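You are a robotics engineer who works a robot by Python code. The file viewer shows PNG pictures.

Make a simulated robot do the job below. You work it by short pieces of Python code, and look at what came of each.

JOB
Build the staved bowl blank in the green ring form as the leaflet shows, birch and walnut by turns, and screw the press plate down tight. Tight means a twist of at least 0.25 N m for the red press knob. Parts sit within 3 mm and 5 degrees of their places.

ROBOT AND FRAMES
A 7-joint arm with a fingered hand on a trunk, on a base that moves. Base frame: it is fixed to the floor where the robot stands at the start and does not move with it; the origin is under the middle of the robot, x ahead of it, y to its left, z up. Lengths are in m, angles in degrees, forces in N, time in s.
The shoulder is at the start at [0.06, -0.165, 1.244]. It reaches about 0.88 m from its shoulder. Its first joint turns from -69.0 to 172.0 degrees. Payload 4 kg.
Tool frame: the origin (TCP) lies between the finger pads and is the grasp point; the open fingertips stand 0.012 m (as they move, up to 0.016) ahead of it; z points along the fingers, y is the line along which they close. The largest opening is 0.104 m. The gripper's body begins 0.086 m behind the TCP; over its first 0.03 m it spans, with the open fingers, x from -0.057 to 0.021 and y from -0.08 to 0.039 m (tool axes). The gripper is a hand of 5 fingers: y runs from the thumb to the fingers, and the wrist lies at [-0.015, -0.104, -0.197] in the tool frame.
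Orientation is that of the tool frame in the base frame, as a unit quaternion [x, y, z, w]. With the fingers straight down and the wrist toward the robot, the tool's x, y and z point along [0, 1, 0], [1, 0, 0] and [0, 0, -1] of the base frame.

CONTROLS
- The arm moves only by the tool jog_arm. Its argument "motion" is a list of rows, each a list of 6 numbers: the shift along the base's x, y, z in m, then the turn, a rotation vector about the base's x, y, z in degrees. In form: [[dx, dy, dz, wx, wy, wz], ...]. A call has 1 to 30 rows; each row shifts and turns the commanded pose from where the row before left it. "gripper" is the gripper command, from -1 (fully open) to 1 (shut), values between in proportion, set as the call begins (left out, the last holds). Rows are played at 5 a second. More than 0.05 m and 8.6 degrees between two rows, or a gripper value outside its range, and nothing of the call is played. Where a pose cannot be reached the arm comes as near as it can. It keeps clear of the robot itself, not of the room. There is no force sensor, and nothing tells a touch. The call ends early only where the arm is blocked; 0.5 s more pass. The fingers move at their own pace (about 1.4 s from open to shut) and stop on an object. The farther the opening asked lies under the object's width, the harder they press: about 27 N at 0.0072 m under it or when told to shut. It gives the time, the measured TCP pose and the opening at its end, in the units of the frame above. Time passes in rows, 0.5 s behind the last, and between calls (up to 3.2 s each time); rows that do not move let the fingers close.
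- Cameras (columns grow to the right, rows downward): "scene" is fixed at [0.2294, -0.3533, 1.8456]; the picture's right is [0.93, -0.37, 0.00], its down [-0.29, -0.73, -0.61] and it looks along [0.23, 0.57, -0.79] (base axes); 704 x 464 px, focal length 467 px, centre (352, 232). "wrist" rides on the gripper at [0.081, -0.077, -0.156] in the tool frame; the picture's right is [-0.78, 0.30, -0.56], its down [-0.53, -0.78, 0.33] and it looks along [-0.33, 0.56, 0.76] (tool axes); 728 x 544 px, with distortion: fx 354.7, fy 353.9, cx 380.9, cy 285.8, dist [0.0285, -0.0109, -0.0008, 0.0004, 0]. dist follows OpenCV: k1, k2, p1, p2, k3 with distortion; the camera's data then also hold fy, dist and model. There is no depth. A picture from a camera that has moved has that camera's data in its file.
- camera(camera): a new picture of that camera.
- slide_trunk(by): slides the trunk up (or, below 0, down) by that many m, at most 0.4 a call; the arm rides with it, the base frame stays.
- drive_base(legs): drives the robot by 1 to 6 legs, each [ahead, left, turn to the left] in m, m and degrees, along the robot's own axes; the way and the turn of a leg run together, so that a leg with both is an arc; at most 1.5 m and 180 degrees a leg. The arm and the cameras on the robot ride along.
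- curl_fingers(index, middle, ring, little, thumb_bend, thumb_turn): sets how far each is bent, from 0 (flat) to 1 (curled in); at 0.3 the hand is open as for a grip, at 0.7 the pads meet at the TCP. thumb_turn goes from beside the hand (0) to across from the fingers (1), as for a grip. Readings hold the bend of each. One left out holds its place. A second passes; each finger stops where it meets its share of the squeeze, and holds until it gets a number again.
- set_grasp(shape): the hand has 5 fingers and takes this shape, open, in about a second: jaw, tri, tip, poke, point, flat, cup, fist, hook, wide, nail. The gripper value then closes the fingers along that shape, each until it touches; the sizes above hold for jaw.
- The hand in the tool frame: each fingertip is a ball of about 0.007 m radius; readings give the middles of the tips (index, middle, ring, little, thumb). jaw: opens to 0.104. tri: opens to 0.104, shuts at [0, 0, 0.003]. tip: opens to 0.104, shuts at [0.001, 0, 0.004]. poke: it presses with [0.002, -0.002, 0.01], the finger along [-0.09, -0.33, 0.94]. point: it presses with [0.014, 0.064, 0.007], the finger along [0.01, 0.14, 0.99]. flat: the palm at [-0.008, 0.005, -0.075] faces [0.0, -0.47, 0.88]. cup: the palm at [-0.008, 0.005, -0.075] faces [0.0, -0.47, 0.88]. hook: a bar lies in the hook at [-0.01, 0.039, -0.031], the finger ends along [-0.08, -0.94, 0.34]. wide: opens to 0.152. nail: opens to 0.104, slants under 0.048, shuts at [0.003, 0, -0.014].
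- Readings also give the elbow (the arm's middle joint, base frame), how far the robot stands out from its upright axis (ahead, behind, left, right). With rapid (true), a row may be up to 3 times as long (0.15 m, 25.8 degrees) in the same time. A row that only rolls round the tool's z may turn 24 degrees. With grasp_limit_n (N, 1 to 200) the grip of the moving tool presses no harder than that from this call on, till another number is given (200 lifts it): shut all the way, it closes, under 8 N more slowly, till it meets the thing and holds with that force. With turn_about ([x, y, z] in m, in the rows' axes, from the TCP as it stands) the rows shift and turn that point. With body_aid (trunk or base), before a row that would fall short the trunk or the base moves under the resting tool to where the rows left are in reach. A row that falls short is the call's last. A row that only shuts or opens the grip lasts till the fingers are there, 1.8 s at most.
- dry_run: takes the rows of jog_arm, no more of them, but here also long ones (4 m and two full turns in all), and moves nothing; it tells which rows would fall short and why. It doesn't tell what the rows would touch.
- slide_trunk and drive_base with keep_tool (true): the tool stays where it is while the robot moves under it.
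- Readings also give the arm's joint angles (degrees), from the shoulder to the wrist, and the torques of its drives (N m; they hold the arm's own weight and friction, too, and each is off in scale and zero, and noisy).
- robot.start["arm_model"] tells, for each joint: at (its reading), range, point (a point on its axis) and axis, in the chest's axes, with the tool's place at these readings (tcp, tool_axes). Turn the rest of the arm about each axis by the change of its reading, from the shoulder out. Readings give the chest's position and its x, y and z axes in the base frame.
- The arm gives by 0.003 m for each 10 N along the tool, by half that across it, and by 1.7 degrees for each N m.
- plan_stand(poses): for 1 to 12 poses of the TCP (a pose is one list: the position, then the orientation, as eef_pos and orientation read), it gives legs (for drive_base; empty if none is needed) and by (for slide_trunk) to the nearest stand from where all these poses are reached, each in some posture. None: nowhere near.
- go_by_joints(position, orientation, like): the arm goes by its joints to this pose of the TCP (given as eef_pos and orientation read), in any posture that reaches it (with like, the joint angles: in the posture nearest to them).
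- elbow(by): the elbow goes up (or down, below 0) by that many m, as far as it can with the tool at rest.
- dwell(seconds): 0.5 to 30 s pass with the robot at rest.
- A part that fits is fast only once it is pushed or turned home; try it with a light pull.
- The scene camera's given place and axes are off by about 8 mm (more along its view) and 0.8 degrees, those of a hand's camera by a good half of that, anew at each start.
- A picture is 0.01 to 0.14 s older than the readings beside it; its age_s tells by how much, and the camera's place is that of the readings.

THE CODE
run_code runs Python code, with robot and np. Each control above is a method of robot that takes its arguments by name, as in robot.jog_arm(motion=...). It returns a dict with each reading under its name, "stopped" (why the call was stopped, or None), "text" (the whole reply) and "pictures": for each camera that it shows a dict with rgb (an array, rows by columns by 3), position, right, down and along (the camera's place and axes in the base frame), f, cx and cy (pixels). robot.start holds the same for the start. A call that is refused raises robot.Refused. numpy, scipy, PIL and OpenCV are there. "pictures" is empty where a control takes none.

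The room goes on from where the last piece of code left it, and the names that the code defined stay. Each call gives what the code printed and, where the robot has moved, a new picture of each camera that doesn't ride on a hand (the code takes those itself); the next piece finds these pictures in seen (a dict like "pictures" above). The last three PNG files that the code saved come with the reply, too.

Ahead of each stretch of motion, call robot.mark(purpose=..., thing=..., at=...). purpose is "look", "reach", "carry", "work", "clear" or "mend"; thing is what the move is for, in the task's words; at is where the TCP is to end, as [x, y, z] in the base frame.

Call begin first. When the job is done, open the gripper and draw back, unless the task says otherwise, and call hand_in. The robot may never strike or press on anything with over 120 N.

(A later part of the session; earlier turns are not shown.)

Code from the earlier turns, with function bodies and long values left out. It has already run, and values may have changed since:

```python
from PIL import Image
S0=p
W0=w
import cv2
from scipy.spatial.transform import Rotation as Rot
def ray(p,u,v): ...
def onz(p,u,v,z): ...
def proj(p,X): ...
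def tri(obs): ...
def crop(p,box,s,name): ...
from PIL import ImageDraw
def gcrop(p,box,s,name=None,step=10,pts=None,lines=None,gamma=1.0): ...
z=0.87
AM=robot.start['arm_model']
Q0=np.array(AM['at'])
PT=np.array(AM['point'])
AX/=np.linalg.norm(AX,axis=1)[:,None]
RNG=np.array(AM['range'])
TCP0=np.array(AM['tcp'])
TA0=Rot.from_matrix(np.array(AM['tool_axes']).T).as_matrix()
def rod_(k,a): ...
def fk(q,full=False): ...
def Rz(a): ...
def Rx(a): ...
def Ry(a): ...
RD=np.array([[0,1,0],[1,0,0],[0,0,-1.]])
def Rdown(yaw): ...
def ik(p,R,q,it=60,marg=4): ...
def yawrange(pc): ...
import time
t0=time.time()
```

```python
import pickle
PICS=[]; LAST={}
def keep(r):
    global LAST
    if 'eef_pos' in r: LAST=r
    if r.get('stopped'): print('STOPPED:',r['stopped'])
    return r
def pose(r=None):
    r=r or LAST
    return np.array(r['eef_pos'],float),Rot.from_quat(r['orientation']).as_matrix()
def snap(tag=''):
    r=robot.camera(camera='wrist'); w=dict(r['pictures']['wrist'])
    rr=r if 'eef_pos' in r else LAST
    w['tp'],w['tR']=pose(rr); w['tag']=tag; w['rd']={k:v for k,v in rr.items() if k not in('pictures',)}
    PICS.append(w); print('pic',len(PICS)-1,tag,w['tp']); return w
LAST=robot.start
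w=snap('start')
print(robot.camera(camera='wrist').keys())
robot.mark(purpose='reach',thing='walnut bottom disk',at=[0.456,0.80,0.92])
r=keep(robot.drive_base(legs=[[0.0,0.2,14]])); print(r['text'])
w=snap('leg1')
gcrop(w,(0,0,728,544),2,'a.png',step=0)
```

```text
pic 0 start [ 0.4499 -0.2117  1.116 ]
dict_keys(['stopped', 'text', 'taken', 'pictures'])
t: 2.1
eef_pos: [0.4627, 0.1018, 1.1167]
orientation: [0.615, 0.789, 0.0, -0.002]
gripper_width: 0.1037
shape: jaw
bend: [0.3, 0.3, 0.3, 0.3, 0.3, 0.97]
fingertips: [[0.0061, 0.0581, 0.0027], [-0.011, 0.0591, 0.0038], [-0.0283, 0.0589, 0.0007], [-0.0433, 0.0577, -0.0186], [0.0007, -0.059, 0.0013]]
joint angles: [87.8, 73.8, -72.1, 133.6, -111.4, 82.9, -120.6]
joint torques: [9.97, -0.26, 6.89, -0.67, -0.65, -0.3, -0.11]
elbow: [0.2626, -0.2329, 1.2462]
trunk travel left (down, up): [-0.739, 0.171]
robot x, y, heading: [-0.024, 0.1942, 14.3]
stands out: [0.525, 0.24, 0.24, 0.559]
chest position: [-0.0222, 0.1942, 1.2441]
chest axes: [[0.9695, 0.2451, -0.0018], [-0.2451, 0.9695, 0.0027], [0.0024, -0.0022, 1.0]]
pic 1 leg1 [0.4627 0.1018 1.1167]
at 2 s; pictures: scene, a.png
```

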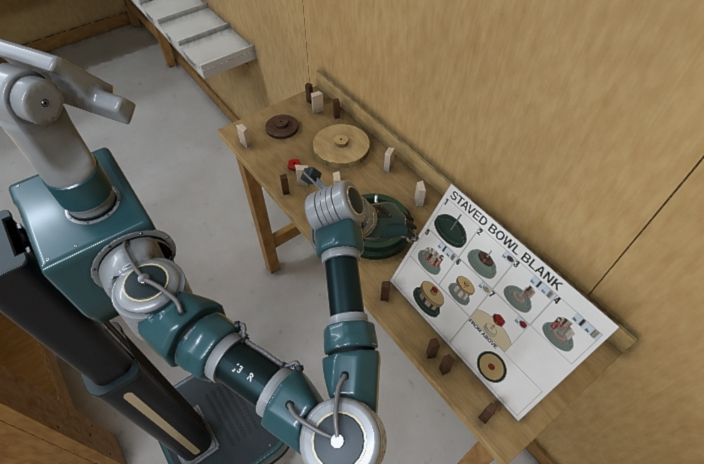

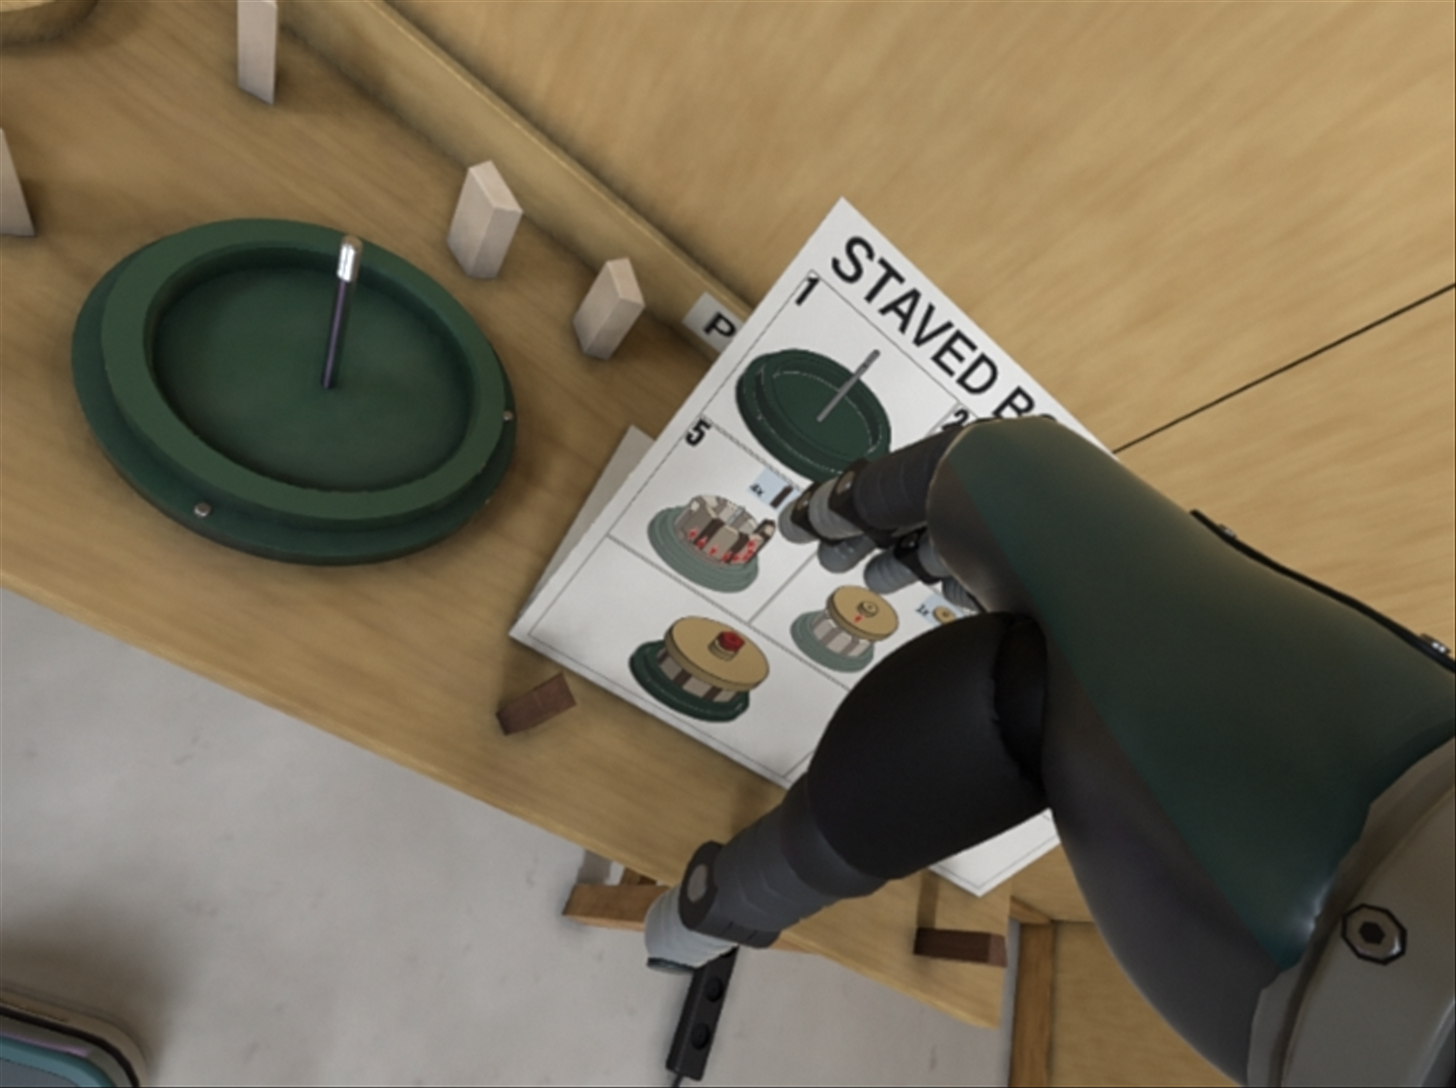

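```python
S1=seen['scene']
W1=PICS[1]
print('leaf BR',tri([(W0,337,280.3),(W1,489,448)]))
print('leaf BL',tri([(S0,390,280),(W1,255,317.5)]))
print('leaf TL',tri([(S0,451.5,183.5),(W1,421,98.5)]))
print('table corner',tri([(W0,352.5,342),(W1,502.5,511)]))
print('rod top',tri([(S0,375.7,195),(W1,176,120)]),'rod foot',tri([(S0,374.5,224),(W1,164,192)]))
for w in (PICS[0],PICS[1]):
    Rc=np.stack([w['right'],w['down'],w['along']],1)
    print((w['tR'].T@(w['position']-w['tp'])).round(4),(w['tR'].T@Rc).round(4).T.tolist())
gcrop(W1,(20,90,280,300),5,'a.png',gamma=0.7)
gcrop(W1,(300,160,460,370),6,'b.png',step=0)
```

```text
leaf BR (array([ 0.64589852, -0.25058028,  0.8420569 ]), [0.0015326017519483057, 0.0015326017519483356])
leaf BL (array([0.52422178, 0.15934701, 0.89763551]), [0.007404691454918609, 0.007404691454918567])
leaf TL (array([0.67841087, 0.20261833, 1.11645856]), [0.010731284273538427, 0.010731284273538444])
table corner (array([ 0.57785126, -0.30966067,  0.8425986 ]), [0.0023940892136880376, 0.0023940892136879405])
rod top (array([0.55631165, 0.32130882, 1.00954029]), [0.010525625882541426, 0.010525625882541505]) rod foot (array([0.54844253, 0.30977538, 0.91967673]), [0.009587432363403578, 0.009587432363403403])
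[ 0.081  -0.0783 -0.1559] [[-0.776, 0.2946, -0.5576], [-0.5334, -0.7783, 0.3312], [-0.3365, 0.5545, 0.7612]]
[ 0.0823 -0.0783 -0.1538] [[-0.7744, 0.2965, -0.5589], [-0.5366, -0.7757, 0.3321], [-0.3351, 0.5571, 0.7598]]
at 2 s; pictures: a.png, b.png
```

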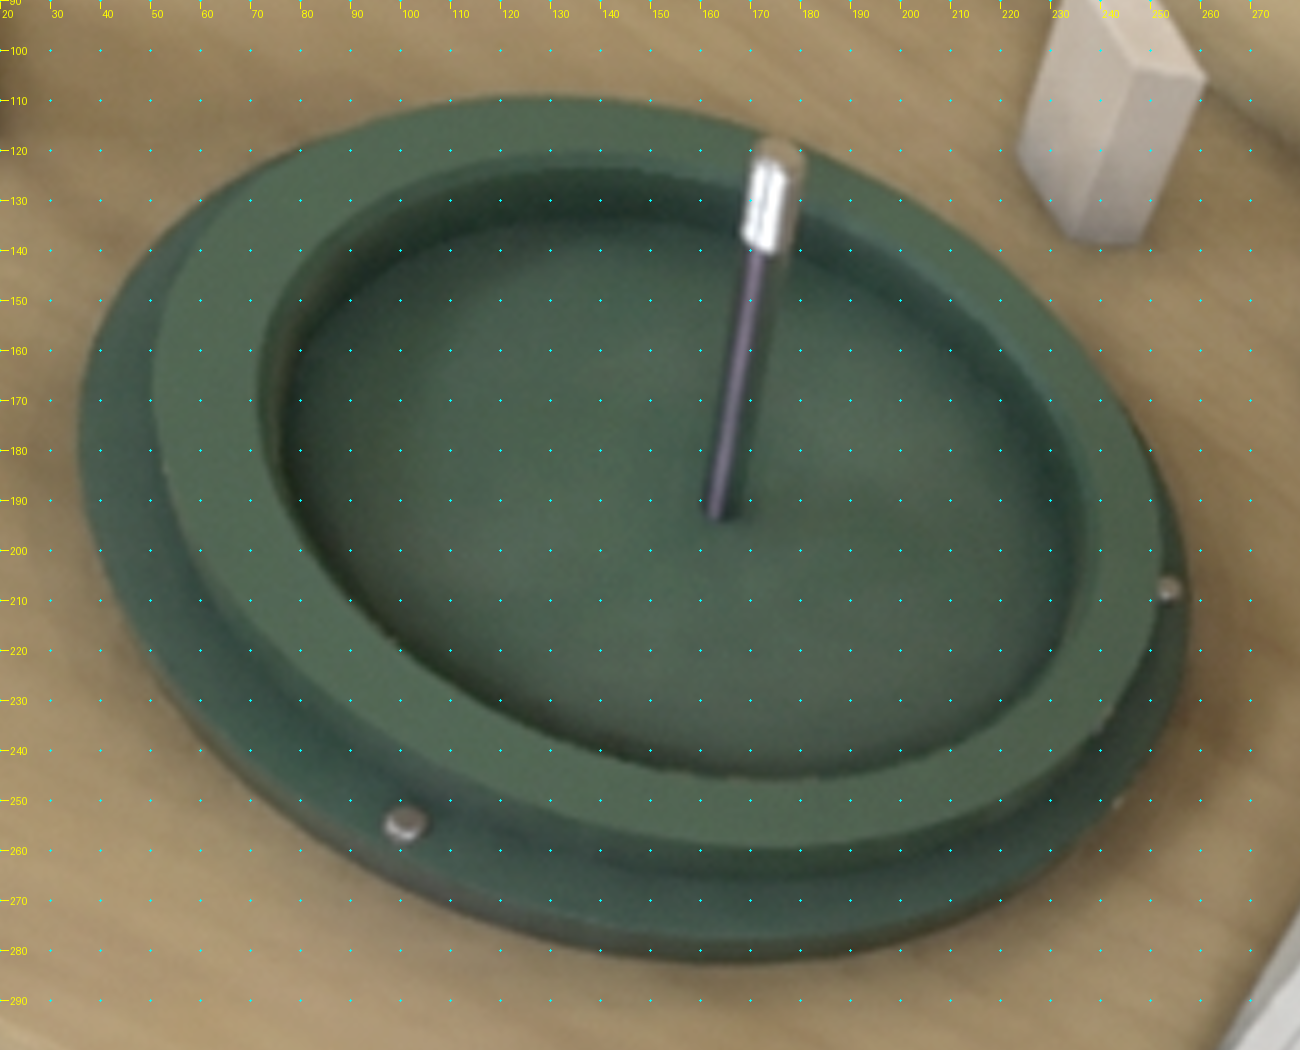

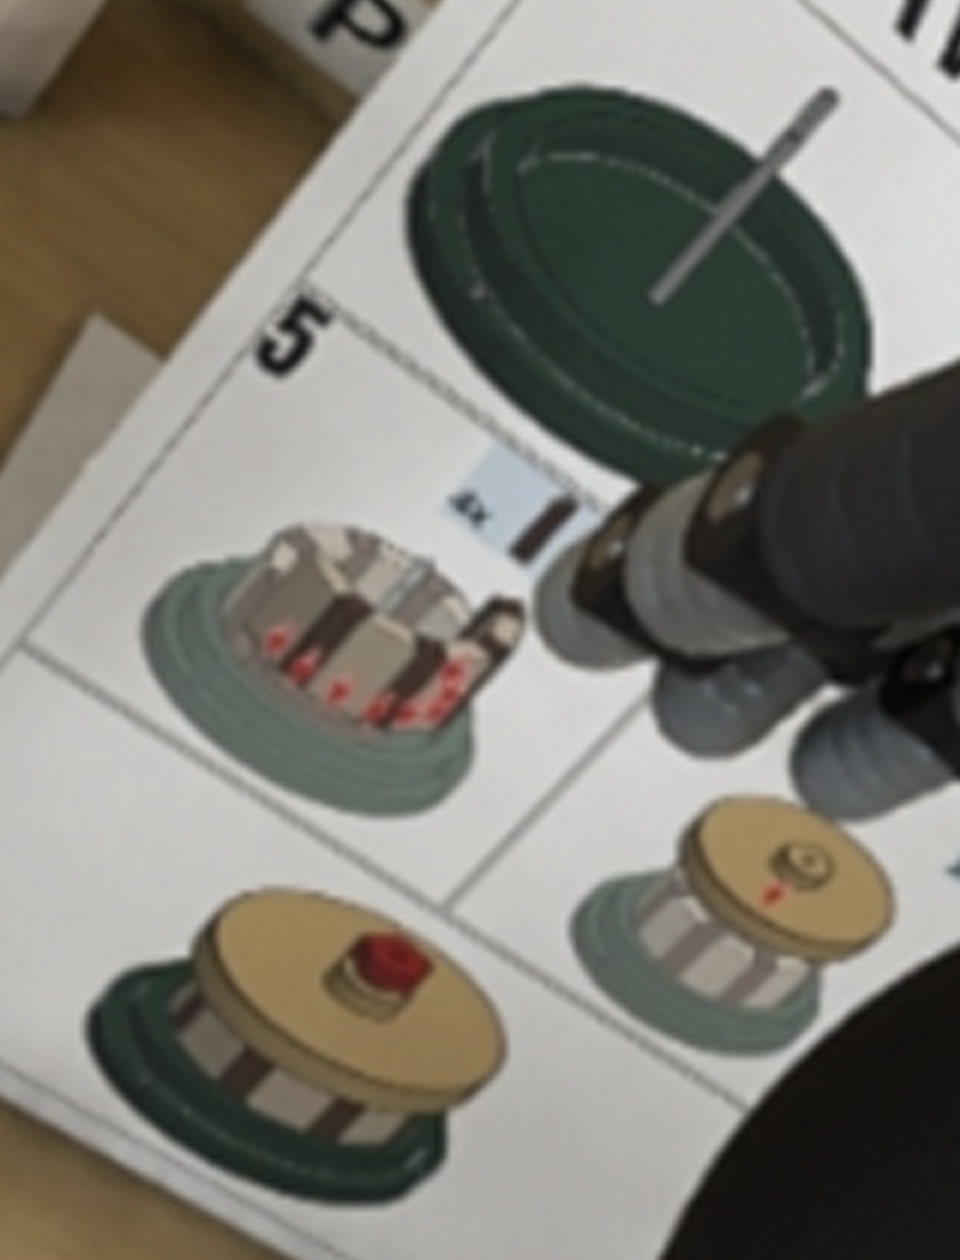

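```python
print(onz(W1,164,192,0.86),onz(S0,374.5,224,0.86))
e1=onz(W1,0,286,0.845);e2=onz(W1,502.5,511,0.845);print(e1,e2,np.degrees(np.arctan2(*(e1-e2)[[1,0]]))-90)
print(onz(W1,255,317.5,0.848),onz(W1,421,98.5,1.07),onz(W1,421,98.5,1.09))
print('b7',onz(W1,297,170,0.845),'b6',onz(W1,238,130,0.845),'b5',onz(W1,128,47,0.845))
print(onz(S0,285,405,0.3))
```

```text
[0.56754506 0.3288034  0.86      ] [0.57893357 0.35970336 0.86      ]
[0.40310641 0.32938998 0.845     ] [ 0.57932734 -0.30803789  0.845     ] 15.453794058816499
[0.536144   0.15789083 0.848     ] [0.74939273 0.20364773 1.07      ] [0.71136361 0.19951363 1.09      ]
b7 [0.75230609 0.27271685 0.845     ] b6 [0.72243762 0.36184714 0.845     ] b5 [0.68562247 0.5091304  0.845     ]
[0.20644666 0.17872666 0.3       ]
at 2 s; pictures: none, as the robot has not moved
```

```python
robot.mark(purpose='reach',thing='walnut bottom disk',at=[0.456,0.80,0.92])
r=keep(robot.drive_base(legs=[[0.105,0.16,0.7]])); print(r['text'])
w=snap('leg2')
Rc=np.stack([w['right'],w['down'],w['along']],1)
print((w['tR'].T@(w['position']-w['tp'])).round(4),(w['tR'].T@Rc).round(4).T.tolist())
r2=robot.camera(camera='wrist');print(r2['text'],r2['taken'],r2['pictures']['wrist']['position'],w['position'])
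gcrop(w,(0,0,728,544),2,'a.png',step=0)
```

```text
t: 4.1
eef_pos: [0.5236, 0.2874, 1.1168]
orientation: [0.61, 0.792, -0.001, -0.003]
gripper_width: 0.1037
shape: jaw
bend: [0.3, 0.3, 0.3, 0.3, 0.3, 0.97]
fingertips: [[0.0061, 0.0581, 0.0027], [-0.011, 0.0591, 0.0038], [-0.0283, 0.0589, 0.0007], [-0.0433, 0.0577, -0.0186], [0.0007, -0.059, 0.0013]]
joint angles: [87.8, 73.8, -72.1, 133.6, -111.4, 82.9, -120.6]
joint torques: [10.72, -0.08, 7.07, -0.5, -0.66, -0.28, -0.13]
elbow: [0.3268, -0.0453, 1.2483]
trunk travel left (down, up): [-0.739, 0.171]
robot x, y, heading: [0.0324, 0.3745, 14.8]
stands out: [0.526, 0.24, 0.24, 0.559]
chest position: [0.038, 0.3732, 1.244]
chest axes: [[0.9665, 0.2567, -0.0021], [-0.2567, 0.9665, 0.0027], [0.0028, -0.0021, 1.0]]
pic 2 leg2 [0.5236 0.2874 1.1168]
[ 0.0831 -0.0779 -0.1532] [[-0.7748, 0.2955, -0.5589], [-0.536, -0.7759, 0.3328], [-0.3352, 0.5574, 0.7595]]
taken  [0.428  0.3475 1.2707] [0.428  0.3475 1.2707]
at 4 s; pictures: scene, a.png
```

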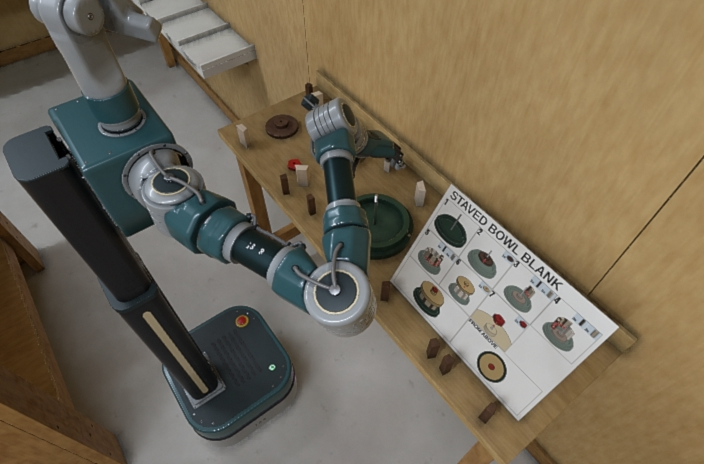

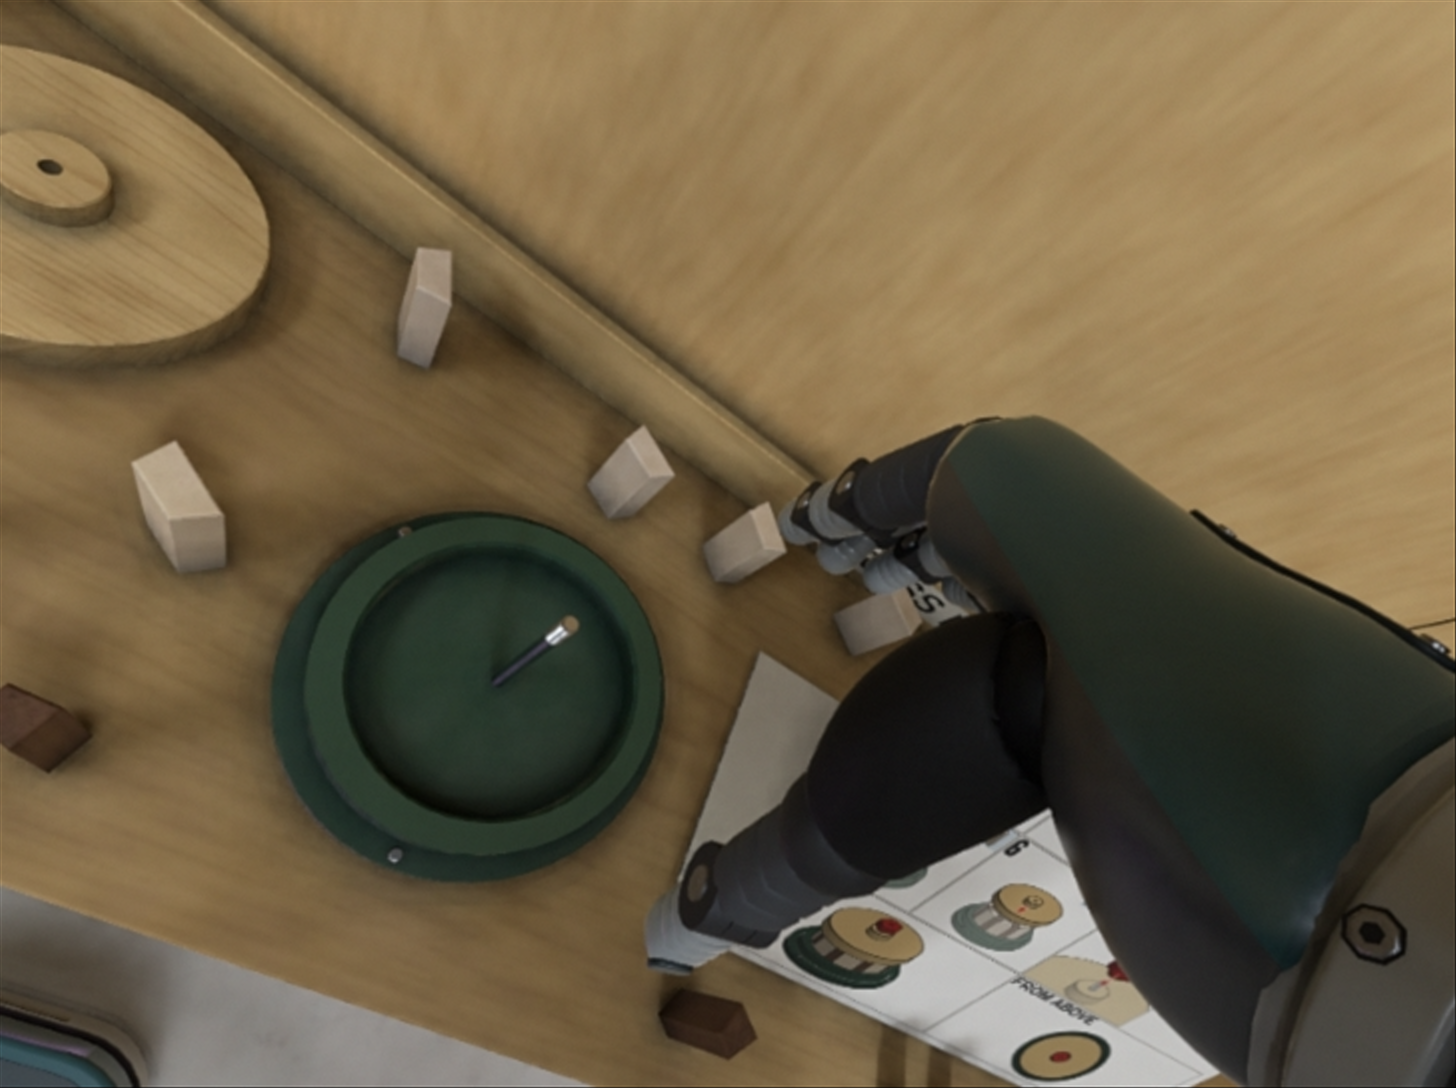

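```python
from scipy.ndimage import map_coordinates, gaussian_filter
W2=PICS[2]
print('rod top',tri([(W1,175.8,121.5),(W2,284.8,312)]),'foot',tri([(W1,164,192),(W2,248,341.5)]))
print('screw',tri([(W1,101,254.3),(W2,197.7,427.5)]))
print('b8',onz(W2,424,318,0.845),'b7',onz(W2,358,280,0.845), 'stand corner',onz(W2,380.5,326,0.847),onz(W1,316,213,0.847))
gcrop(W2,(125,245,345,450),6,'a.png',gamma=0.6)
gcrop(W2,(280,200,500,370),6,'b.png')
```

```text
rod top (array([0.56930985, 0.33121071, 0.97292847]), [0.000707007311508786, 0.0007070073115087675]) foot (array([0.56791055, 0.33059363, 0.85621913]), [0.001406497176886205, 0.0014064971768863361])
screw (array([0.47302176, 0.30560562, 0.85819642]), [0.0008645037741836254, 0.000864503774183488])
b8 [0.79323691 0.15570796 0.845     ] b7 [0.74896817 0.2805282  0.845     ] stand corner [0.7184164  0.20971946 0.847     ] [0.7189788  0.20607552 0.847     ]
at 4 s; pictures: a.png, b.png
```

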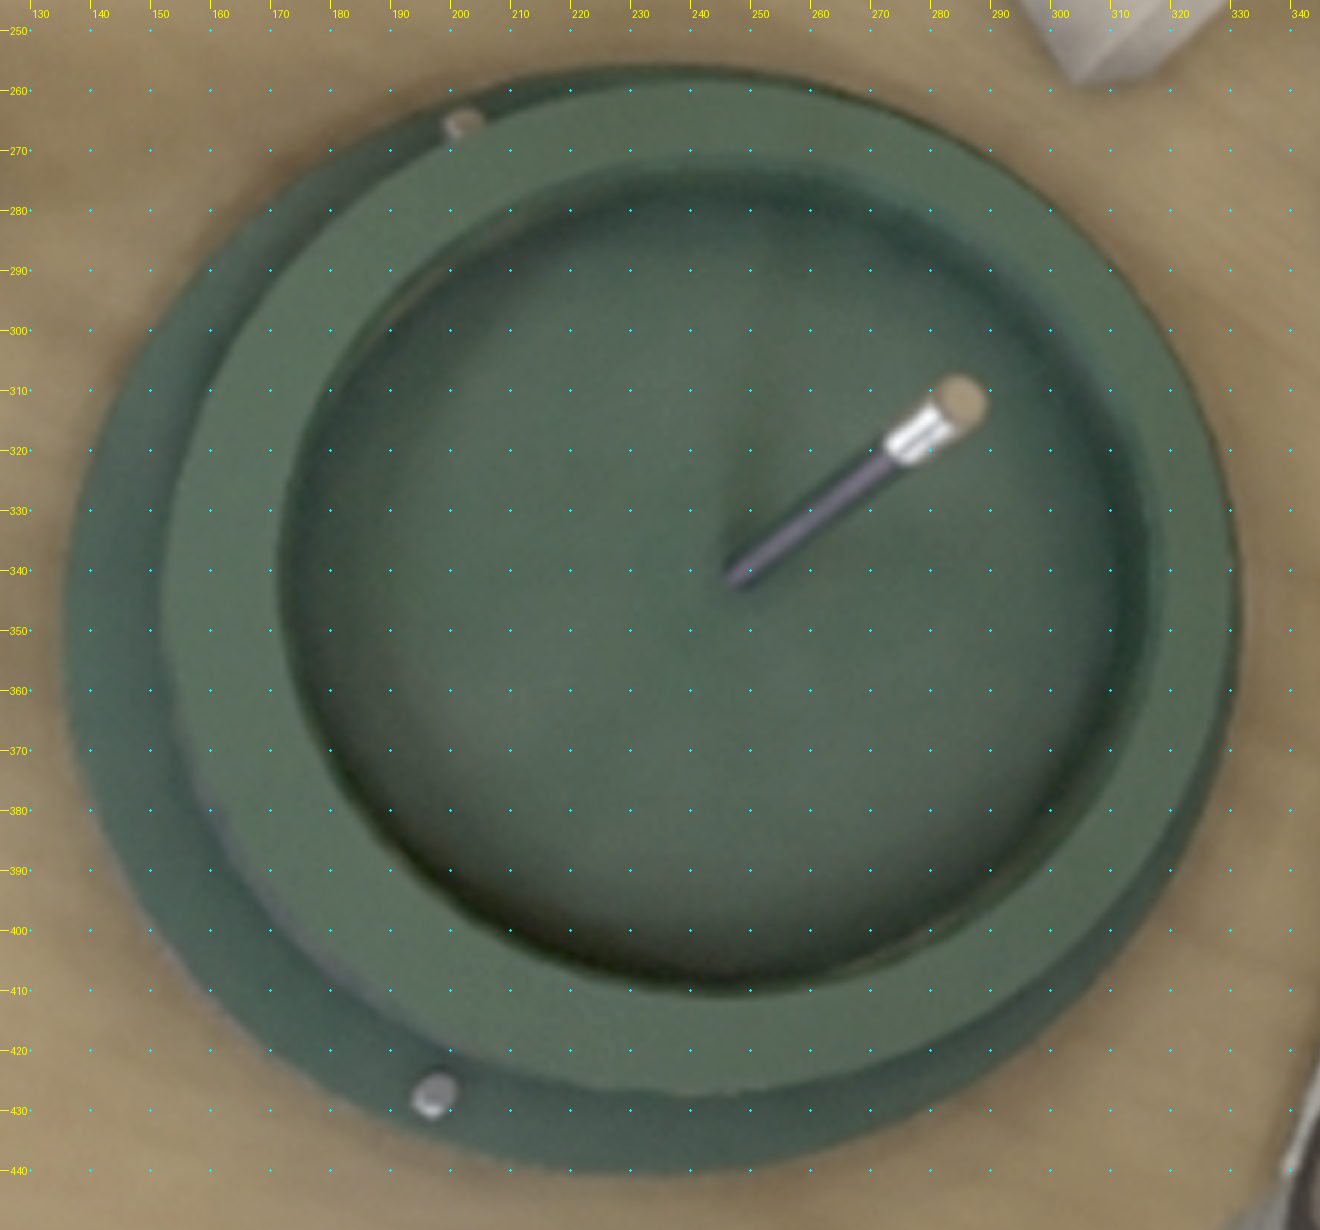

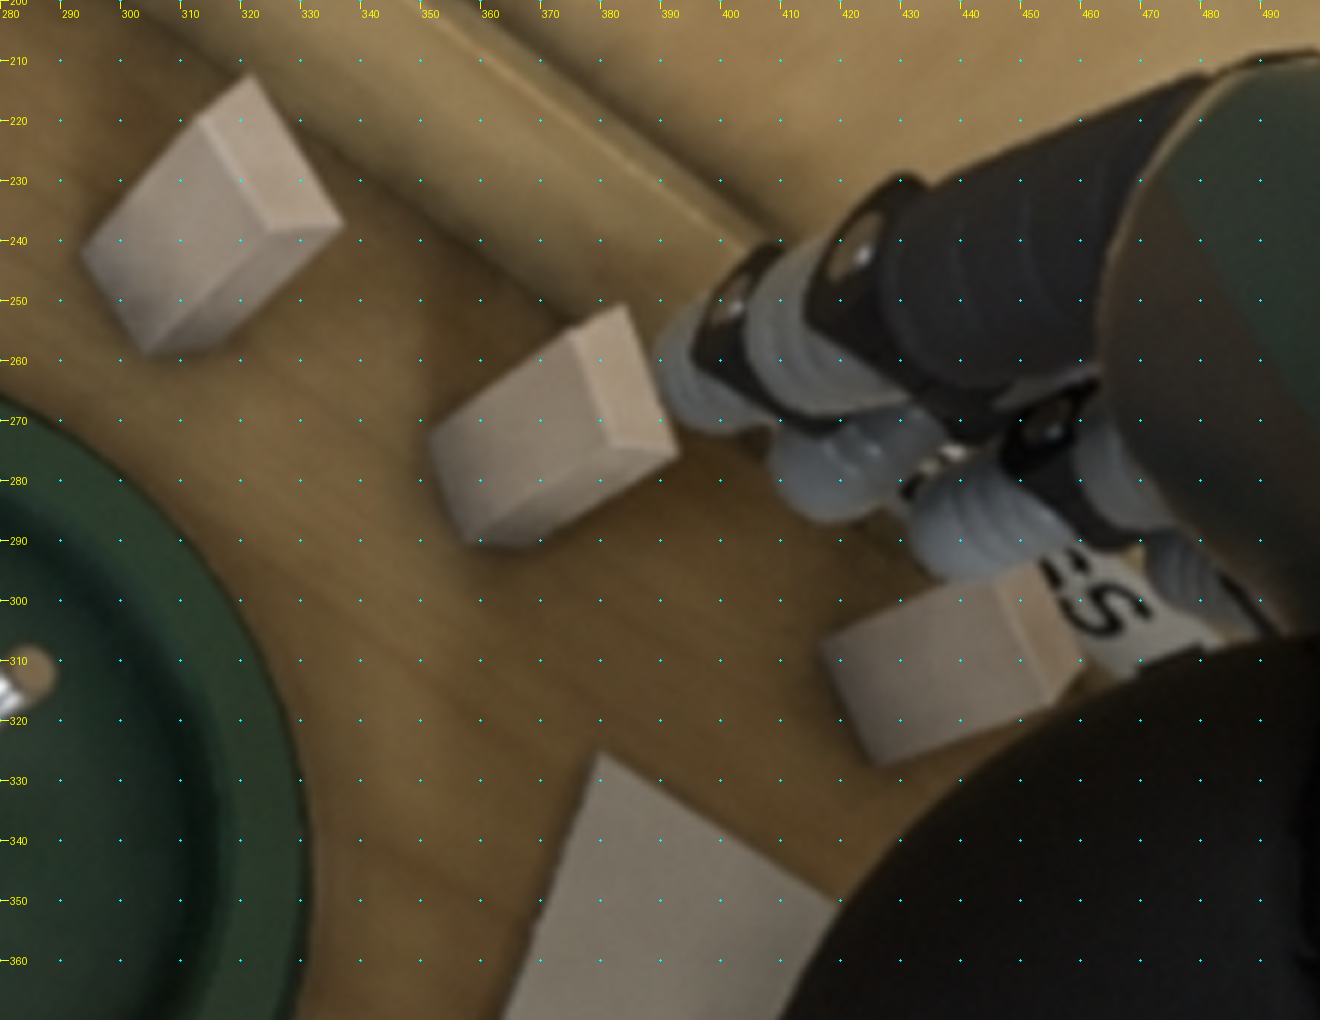

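```python
from scipy.spatial.transform import Slerp
def rv(R): return np.degrees(Rot.from_matrix(R).as_rotvec())
def mkrows(p0,R0,wps,vmax=0.04,wmax=7.5,blend=0.0,ease=True):
    """wps: list of (p,R). Rounded polyline, time-scaled rows."""
    Ps=[np.array(p0,float)]+[np.array(w[0],float) for w in wps]; Rs=[R0]+[w[1] for w in wps]
    dP=[];dR=[]
    for i in range(len(wps)):
        v=wps[i][2] if len(wps[i])>2 else vmax
        rr=Rot.from_matrix(Rs[i+1]@Rs[i].T).as_rotvec()
        T=max(np.linalg.norm(Ps[i+1]-Ps[i])/v,np.degrees(np.linalg.norm(rr))/wmax,1e-6)
        n=max(1,int(round(T*20)))
        for k in range(n):
            s=(k+1)/n; dP.append(Ps[i]+s*(Ps[i+1]-Ps[i])); dR.append(Rot.from_rotvec(rr*s).as_matrix()@Rs[i])
    dP=np.array([Ps[0]]+dP); q=Rot.from_matrix(np.array([R0]+dR)).as_quat()
    for i in range(1,len(q)):
        if q[i]@q[i-1]<0:q[i]=-q[i]
    Z=np.hstack([dP,q]); 
    k=int(blend*20)
    if k>1:
        Z=np.vstack([np.repeat(Z[:1],k-1,0),Z,np.repeat(Z[-1:],k-1,0)])
        Z=np.stack([np.convolve(Z[:,j],np.ones(k)/k,'valid') for j in range(7)],1)
    n=max(1,int(np.ceil((len(Z)-1)/20-1e-9))); idx=np.linspace(0,len(Z)-1,n+1)
    Zs=np.stack([np.interp(idx,np.arange(len(Z)),Z[:,j]) for j in range(7)],1)
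    RR=Rot.from_quat(Zs[:,3:]).as_matrix()
    return [[float(x) for x in np.r_[Zs[i+1,:3]-Zs[i,:3],rv(RR[i+1]@RR[i].T)]] for i in range(n)]
CMD=None
def cur():
    return CMD if CMD is not None else pose()
def go(wps,gripper=None,dry=False,check=True,blend=1.5,vmax=0.04,wmax=7.5,**kw):
    global CMD
    p0,R0=cur(); rows=mkrows(p0,R0,wps,vmax,wmax,blend)
    if dry or check:
        d=robot.dry_run(motion=rows[:30])
        if dry: print(len(rows),d['text']); return d
        if 'fall short' in d['text'] and not d['text'].lower().startswith('no'):
            print('DRY:',d['text'])
    for i in range(0,len(rows),30):
        a=dict(motion=rows[i:i+30],**kw)
        if gripper is not None and i==0:a['gripper']=gripper
        r=keep(robot.jog_arm(**a))
        if r.get('stopped'): CMD=None; print(r['text']); return r
    CMD=(np.array(wps[-1][0],float),wps[-1][1])
    p,R=pose(); print('rows',len(rows),'at',p,'err mm',((p-CMD[0])*1e3).round(1),'deg',rv(R@CMD[1].T).round(2),'w',r['gripper_width'],'q',r['joint angles'])
    return r
def tilted(yaw,a):   # lean the wrist toward the little-finger side by a degrees
    return Rdown(yaw)@Ry(a)
print(tilted(0,22).round(2))
d=go([([0.45,0.55,1.09],Rdown(25))],dry=True); print(d.keys())
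d=go([([0.45,0.55,1.09],Rdown(25)),([0.455,0.80,0.98],tilted(30,22)),([0.455,0.82,0.875],tilted(30,22))],dry=True)
```

```text
[[ 0.    1.    0.  ]
 [ 0.93  0.    0.37]
 [ 0.37  0.   -0.93]]
9 every row is in reach
fingertips at the last pose, as now bent (base frame): [[0.499, 0.58, 1.087], [0.507, 0.565, 1.086], [0.514, 0.55, 1.09], [0.518, 0.535, 1.109], [0.395, 0.525, 1.088]]
dict_keys(['stopped', 'text', 'every row is in reach', 'fingertips at the last pose, as now bent (base frame)', 'pictures'])
18 every row is in reach
fingertips at the last pose, as now bent (base frame): [[0.5, 0.855, 0.874], [0.509, 0.842, 0.867], [0.517, 0.827, 0.865], [0.526, 0.808, 0.877], [0.402, 0.791, 0.873]]
at 4 s; pictures: scene
```

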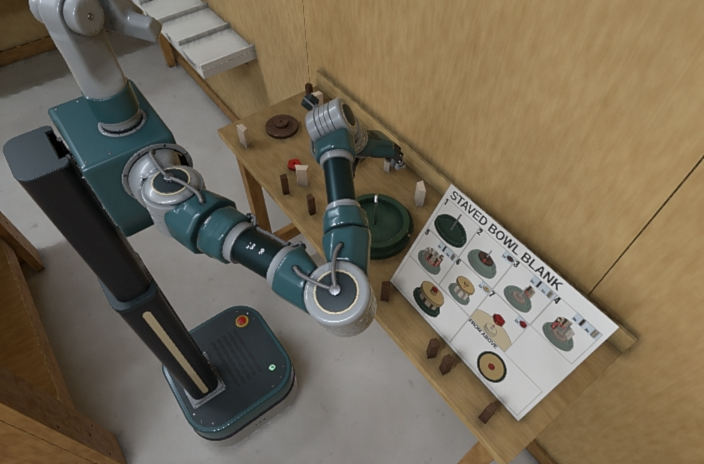

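```python
robot.mark(purpose='reach',thing='walnut bottom disk',at=[0.456,0.81,0.88])
r=keep(robot.set_grasp(shape='tip')); print(r['text'])
CMD=None
r=go([([0.45,0.55,1.08],tilted(25,5))]); print(r['text'])
w=snap('mid')
Rc=np.stack([w['right'],w['down'],w['along']],1)
print((w['tR'].T@(w['position']-w['tp'])).round(4),(w['tR'].T@Rc).round(4).T.tolist())
gcrop(w,(0,0,728,544),2,'a.png',step=0)
```

```text
t: 5.0
eef_pos: [0.523, 0.2866, 1.1172]
orientation: [0.61, 0.792, 0.0, -0.002]
gripper_width: 0.1029
shape: tip
bend: [0.31, 0.92, 0.93, 0.92, 0.3, 0.97]
fingertips: [[0.0004, 0.0582, 0.0037], [-0.0087, -0.0022, -0.0453], [-0.0252, -0.0063, -0.0515], [-0.0364, -0.0095, -0.0554], [0.0007, -0.059, 0.0013]]
joint angles: [87.8, 73.9, -72.1, 133.6, -111.4, 82.9, -120.6]
joint torques: [10.11, -0.88, 6.81, -0.99, -0.72, -0.18, -0.09]
elbow: [0.3268, -0.0453, 1.2483]
trunk travel left (down, up): [-0.739, 0.171]
robot x, y, heading: [0.0325, 0.375, 14.8]
stands out: [0.516, 0.24, 0.24, 0.56]
chest position: [0.0377, 0.3729, 1.244]
chest axes: [[0.9666, 0.2564, -0.0016], [-0.2564, 0.9666, 0.0033], [0.0024, -0.0027, 1.0]]
rows 9 at [0.4494 0.5511 1.0806] err mm [-0.6  1.1  0.6] deg [ 0.01 -0.11 -0.06] w 0.1039 q [85.8, 26.8, -80.0, 125.4, -125.5, 92.1, -93.7]
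t: 7.9
eef_pos: [0.4494, 0.5511, 1.0806]
orientation: [0.537, 0.842, 0.024, -0.036]
gripper_width: 0.1039
shape: tip
bend: [0.3, 0.93, 0.95, 0.96, 0.3, 0.97]
fingertips: [[0.0003, 0.0578, 0.0018], [-0.0088, -0.0038, -0.0471], [-0.0251, -0.0066, -0.0546], [-0.0366, -0.0082, -0.0612], [0.0, -0.0601, 0.0016]]
joint angles: [85.8, 26.8, -80.0, 125.4, -125.5, 92.1, -93.7]
joint torques: [15.92, -1.61, 7.12, 0.24, -0.82, 0.11, -0.03]
elbow: [0.4717, 0.181, 1.2259]
joints allow a turn about the tool's z of: [310.0, -60.0]
trunk travel left (down, up): [-0.739, 0.171]
robot x, y, heading: [0.0325, 0.3749, 14.8]
stands out: [0.513, 0.24, 0.24, 0.368]
chest position: [0.0392, 0.3741, 1.245]
chest axes: [[0.9666, 0.2564, -0.0025], [-0.2564, 0.9666, 0.0016], [0.0029, -0.0009, 1.0]]
pic 3 mid [0.4494 0.5511 1.0806]
[ 0.0824 -0.0786 -0.1536] [[-0.7765, 0.2948, -0.5568], [-0.5338, -0.7774, 0.3328], [-0.3348, 0.5557, 0.7611]]
at 8 s; pictures: scene, a.png
```

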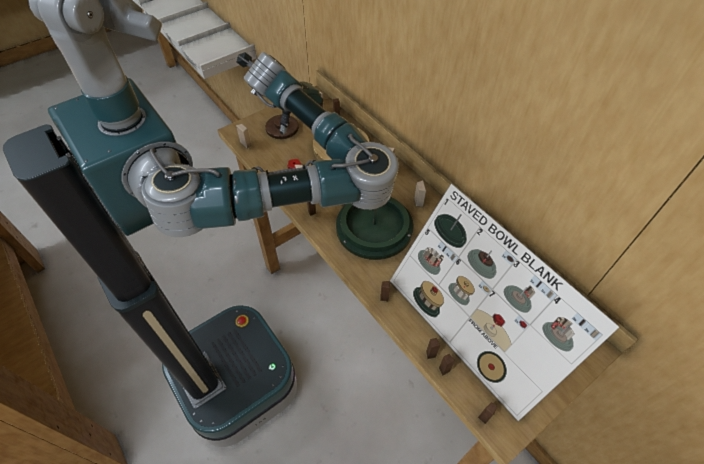

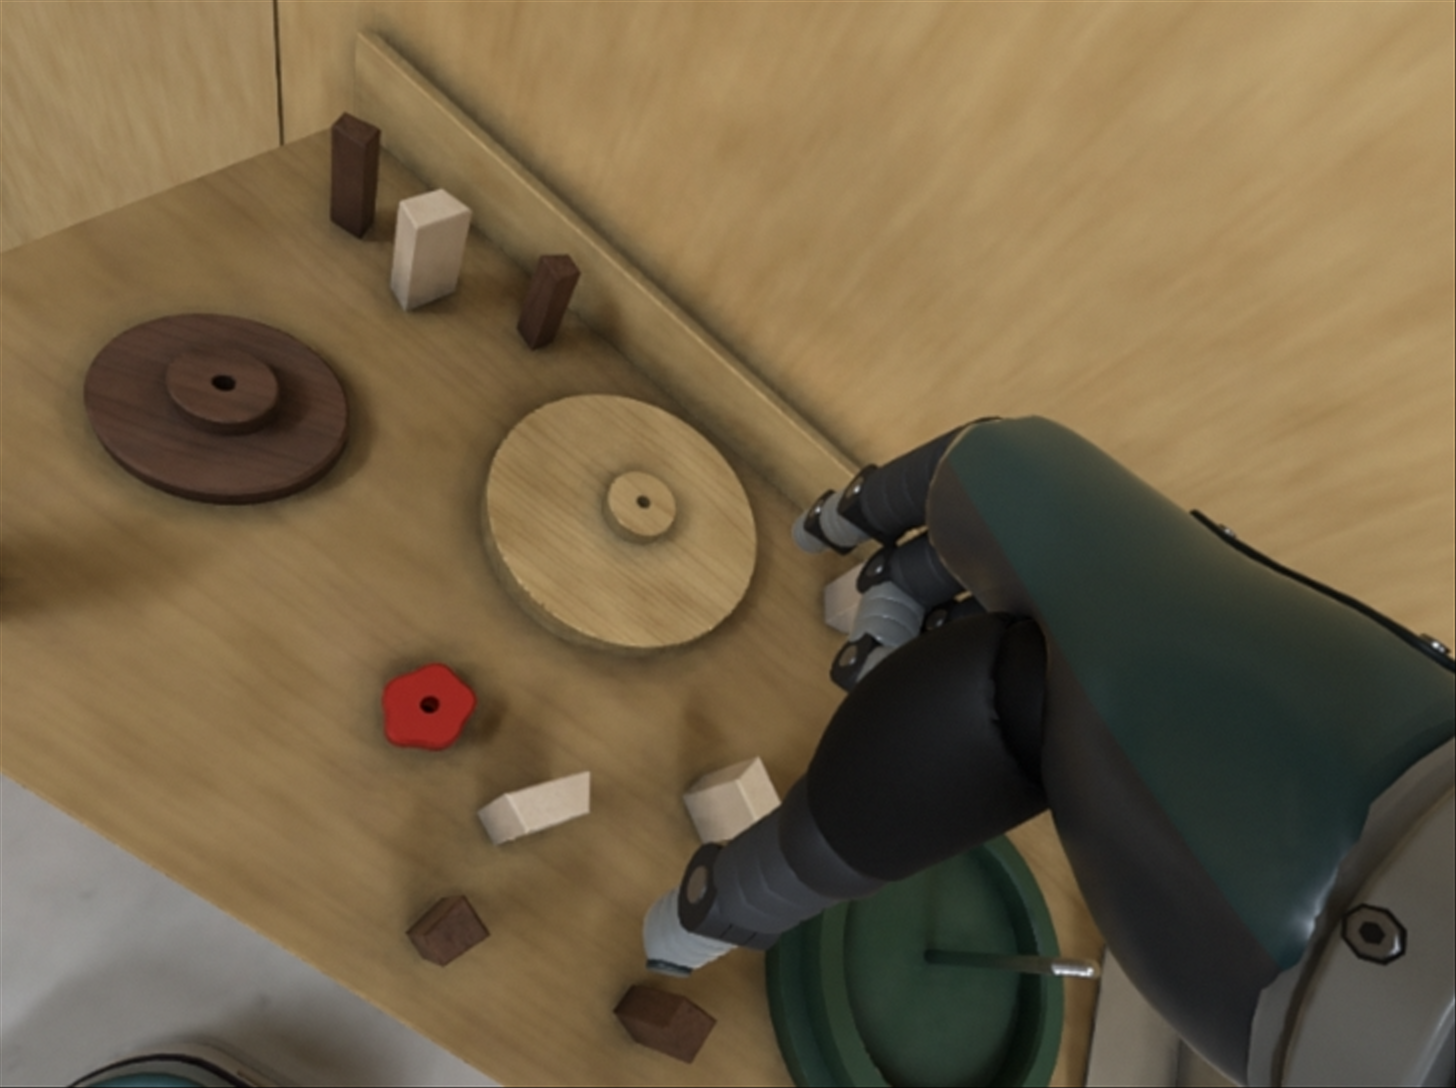

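```python
W3=PICS[3]
h=onz(W3,111.7,191.5,0.867); print(h, 'boss dia',np.linalg.norm(onz(W3,83,190,0.867)-onz(W3,138.5,195,0.867)),'disk dia',np.linalg.norm(onz(W3,42,196,0.855)-onz(W3,174,206,0.855)))
print('plate hole',tri([(W2,25,83.3),(W3,321.7,250.7)]))
print('rod top',tri([(W1,175.8,121.5),(W2,284.8,312),(W3,548.5,485)]))
r=go([(h+np.array([0,0,0.10]),tilted(30,20))],gripper=-0.6); print(r['text'])
w=snap('hover disk')
gcrop(w,(0,0,728,544),2,'a.png',step=0)
```

```text
[0.45112557 0.81560552 0.867     ] boss dia 0.04323863915898182 disk dia 0.10517607082940991
plate hole (array([0.59660513, 0.65631251, 0.87783946]), [0.000855548139365543, 0.0008555481393655597])
rod top (array([0.56610849, 0.32966944, 0.97724614]), [0.0014207335446955566, 0.0020356886638187564, 0.0017091371031150127])
rows 9 at [0.4506 0.8168 0.9673] err mm [-0.5  1.2  0.3] deg [ 0.04 -0.21  0.01] w 0.0804 q [75.2, -7.1, -89.8, 77.8, -137.6, 61.5, -94.6]
t: 10.9
eef_pos: [0.4506, 0.8168, 0.9673]
orientation: [0.492, 0.853, 0.088, -0.149]
gripper_width: 0.0804
shape: tip
bend: [0.38, 0.93, 0.95, 0.96, 0.4, 0.98]
fingertips: [[-0.0004, 0.0489, 0.004], [-0.0088, -0.0038, -0.0471], [-0.0251, -0.0066, -0.0546], [-0.0355, -0.0083, -0.0616], [-0.0004, -0.0496, 0.0031]]
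joint angles: [75.2, -7.1, -89.8, 77.8, -137.6, 61.5, -94.6]
joint torques: [17.94, -2.98, 7.57, 2.22, -0.76, -0.25, -0.03]
elbow: [0.4327, 0.3763, 1.1598]
joints allow a turn about the tool's z of: [50.0, -40.0]
trunk travel left (down, up): [-0.739, 0.171]
robot x, y, heading: [0.0325, 0.3749, 14.8]
stands out: [0.574, 0.24, 0.343, 0.24]
chest position: [0.0383, 0.3773, 1.245]
chest axes: [[0.9666, 0.2564, -0.0029], [-0.2564, 0.9666, 0.0], [0.0028, 0.0007, 1.0]]
pic 4 hover disk [0.4506 0.8168 0.9673]
at 11 s; pictures: scene, a.png
```

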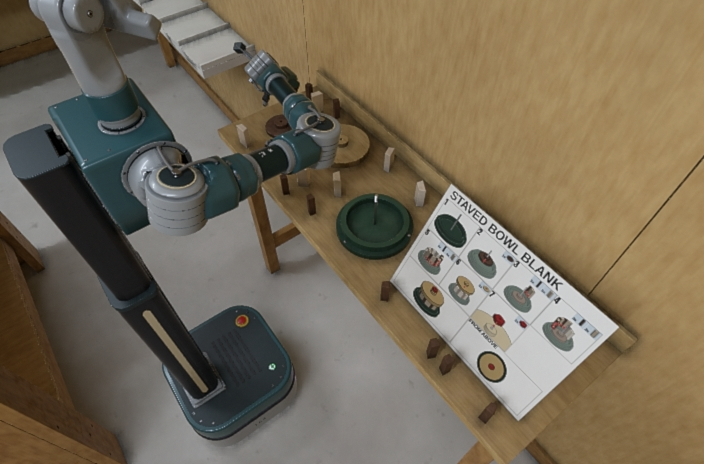

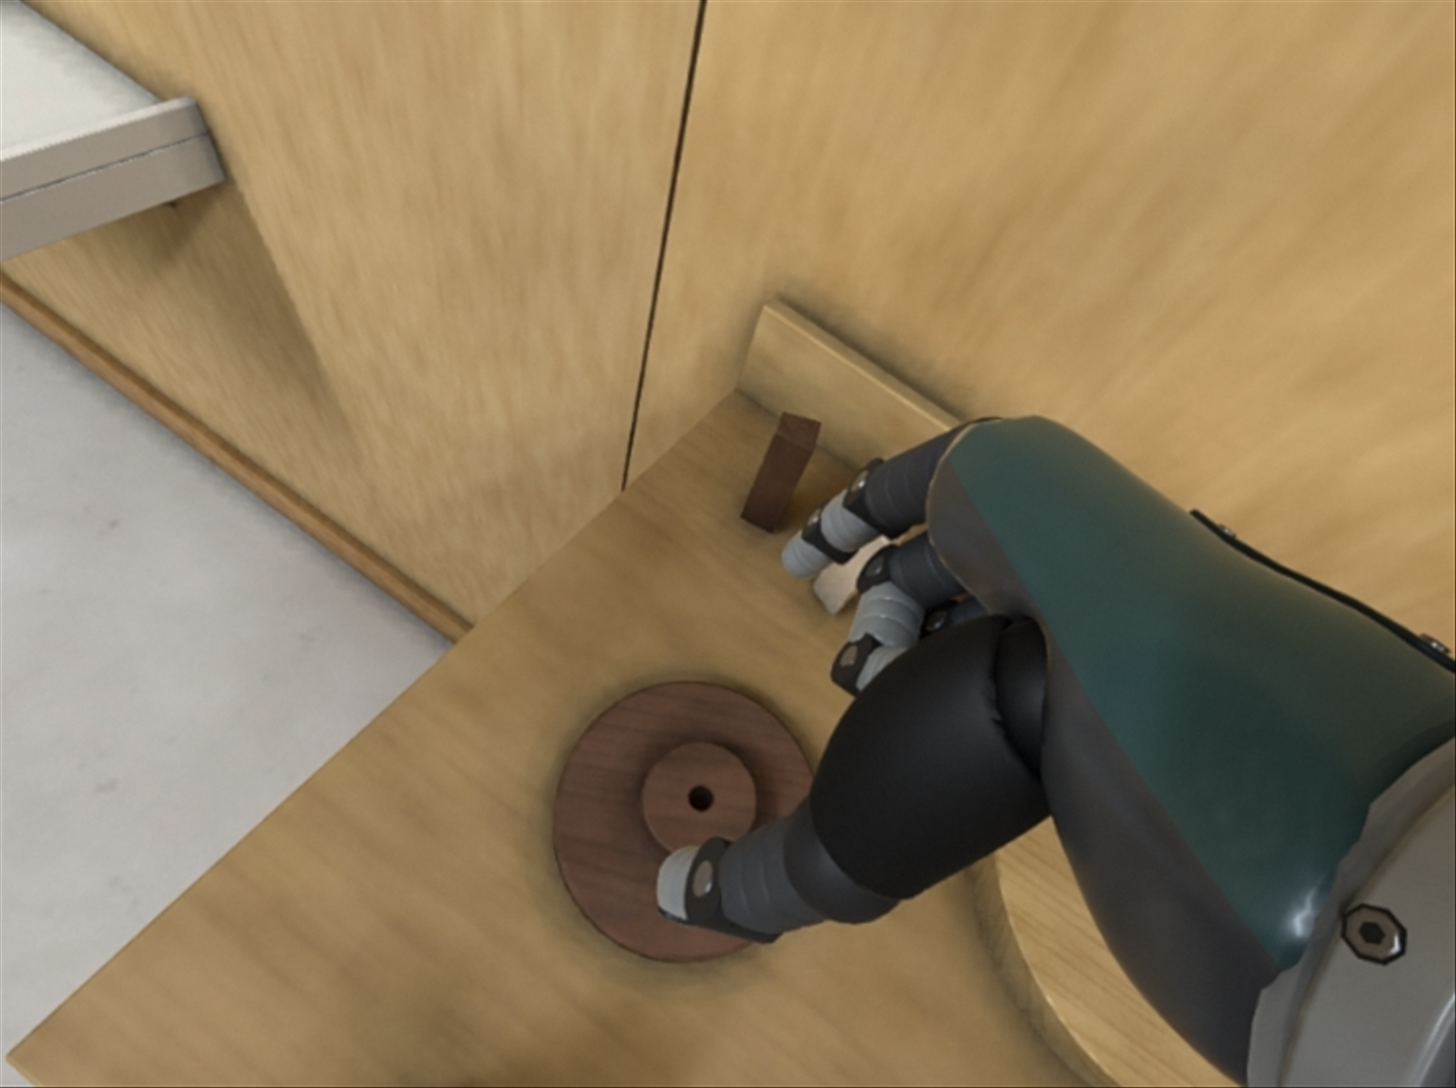

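```python
W4=PICS[4]
print('disk hole',tri([(W3,111.7,191.5),(W4,350.3,398.7)]))
gcrop(W3,(30,40,310,270),5,'a.png',gamma=0.7)
gcrop(W3,(180,320,400,544),6,'b.png',gamma=0.7)
gcrop(W4,(260,180,480,500),4,'c.png',gamma=0.7)
```

```text
disk hole (array([0.45060121, 0.81387838, 0.86982315]), [0.0002395360566107837, 0.00023953605661090937])
at 11 s; pictures: a.png, b.png, c.png
```

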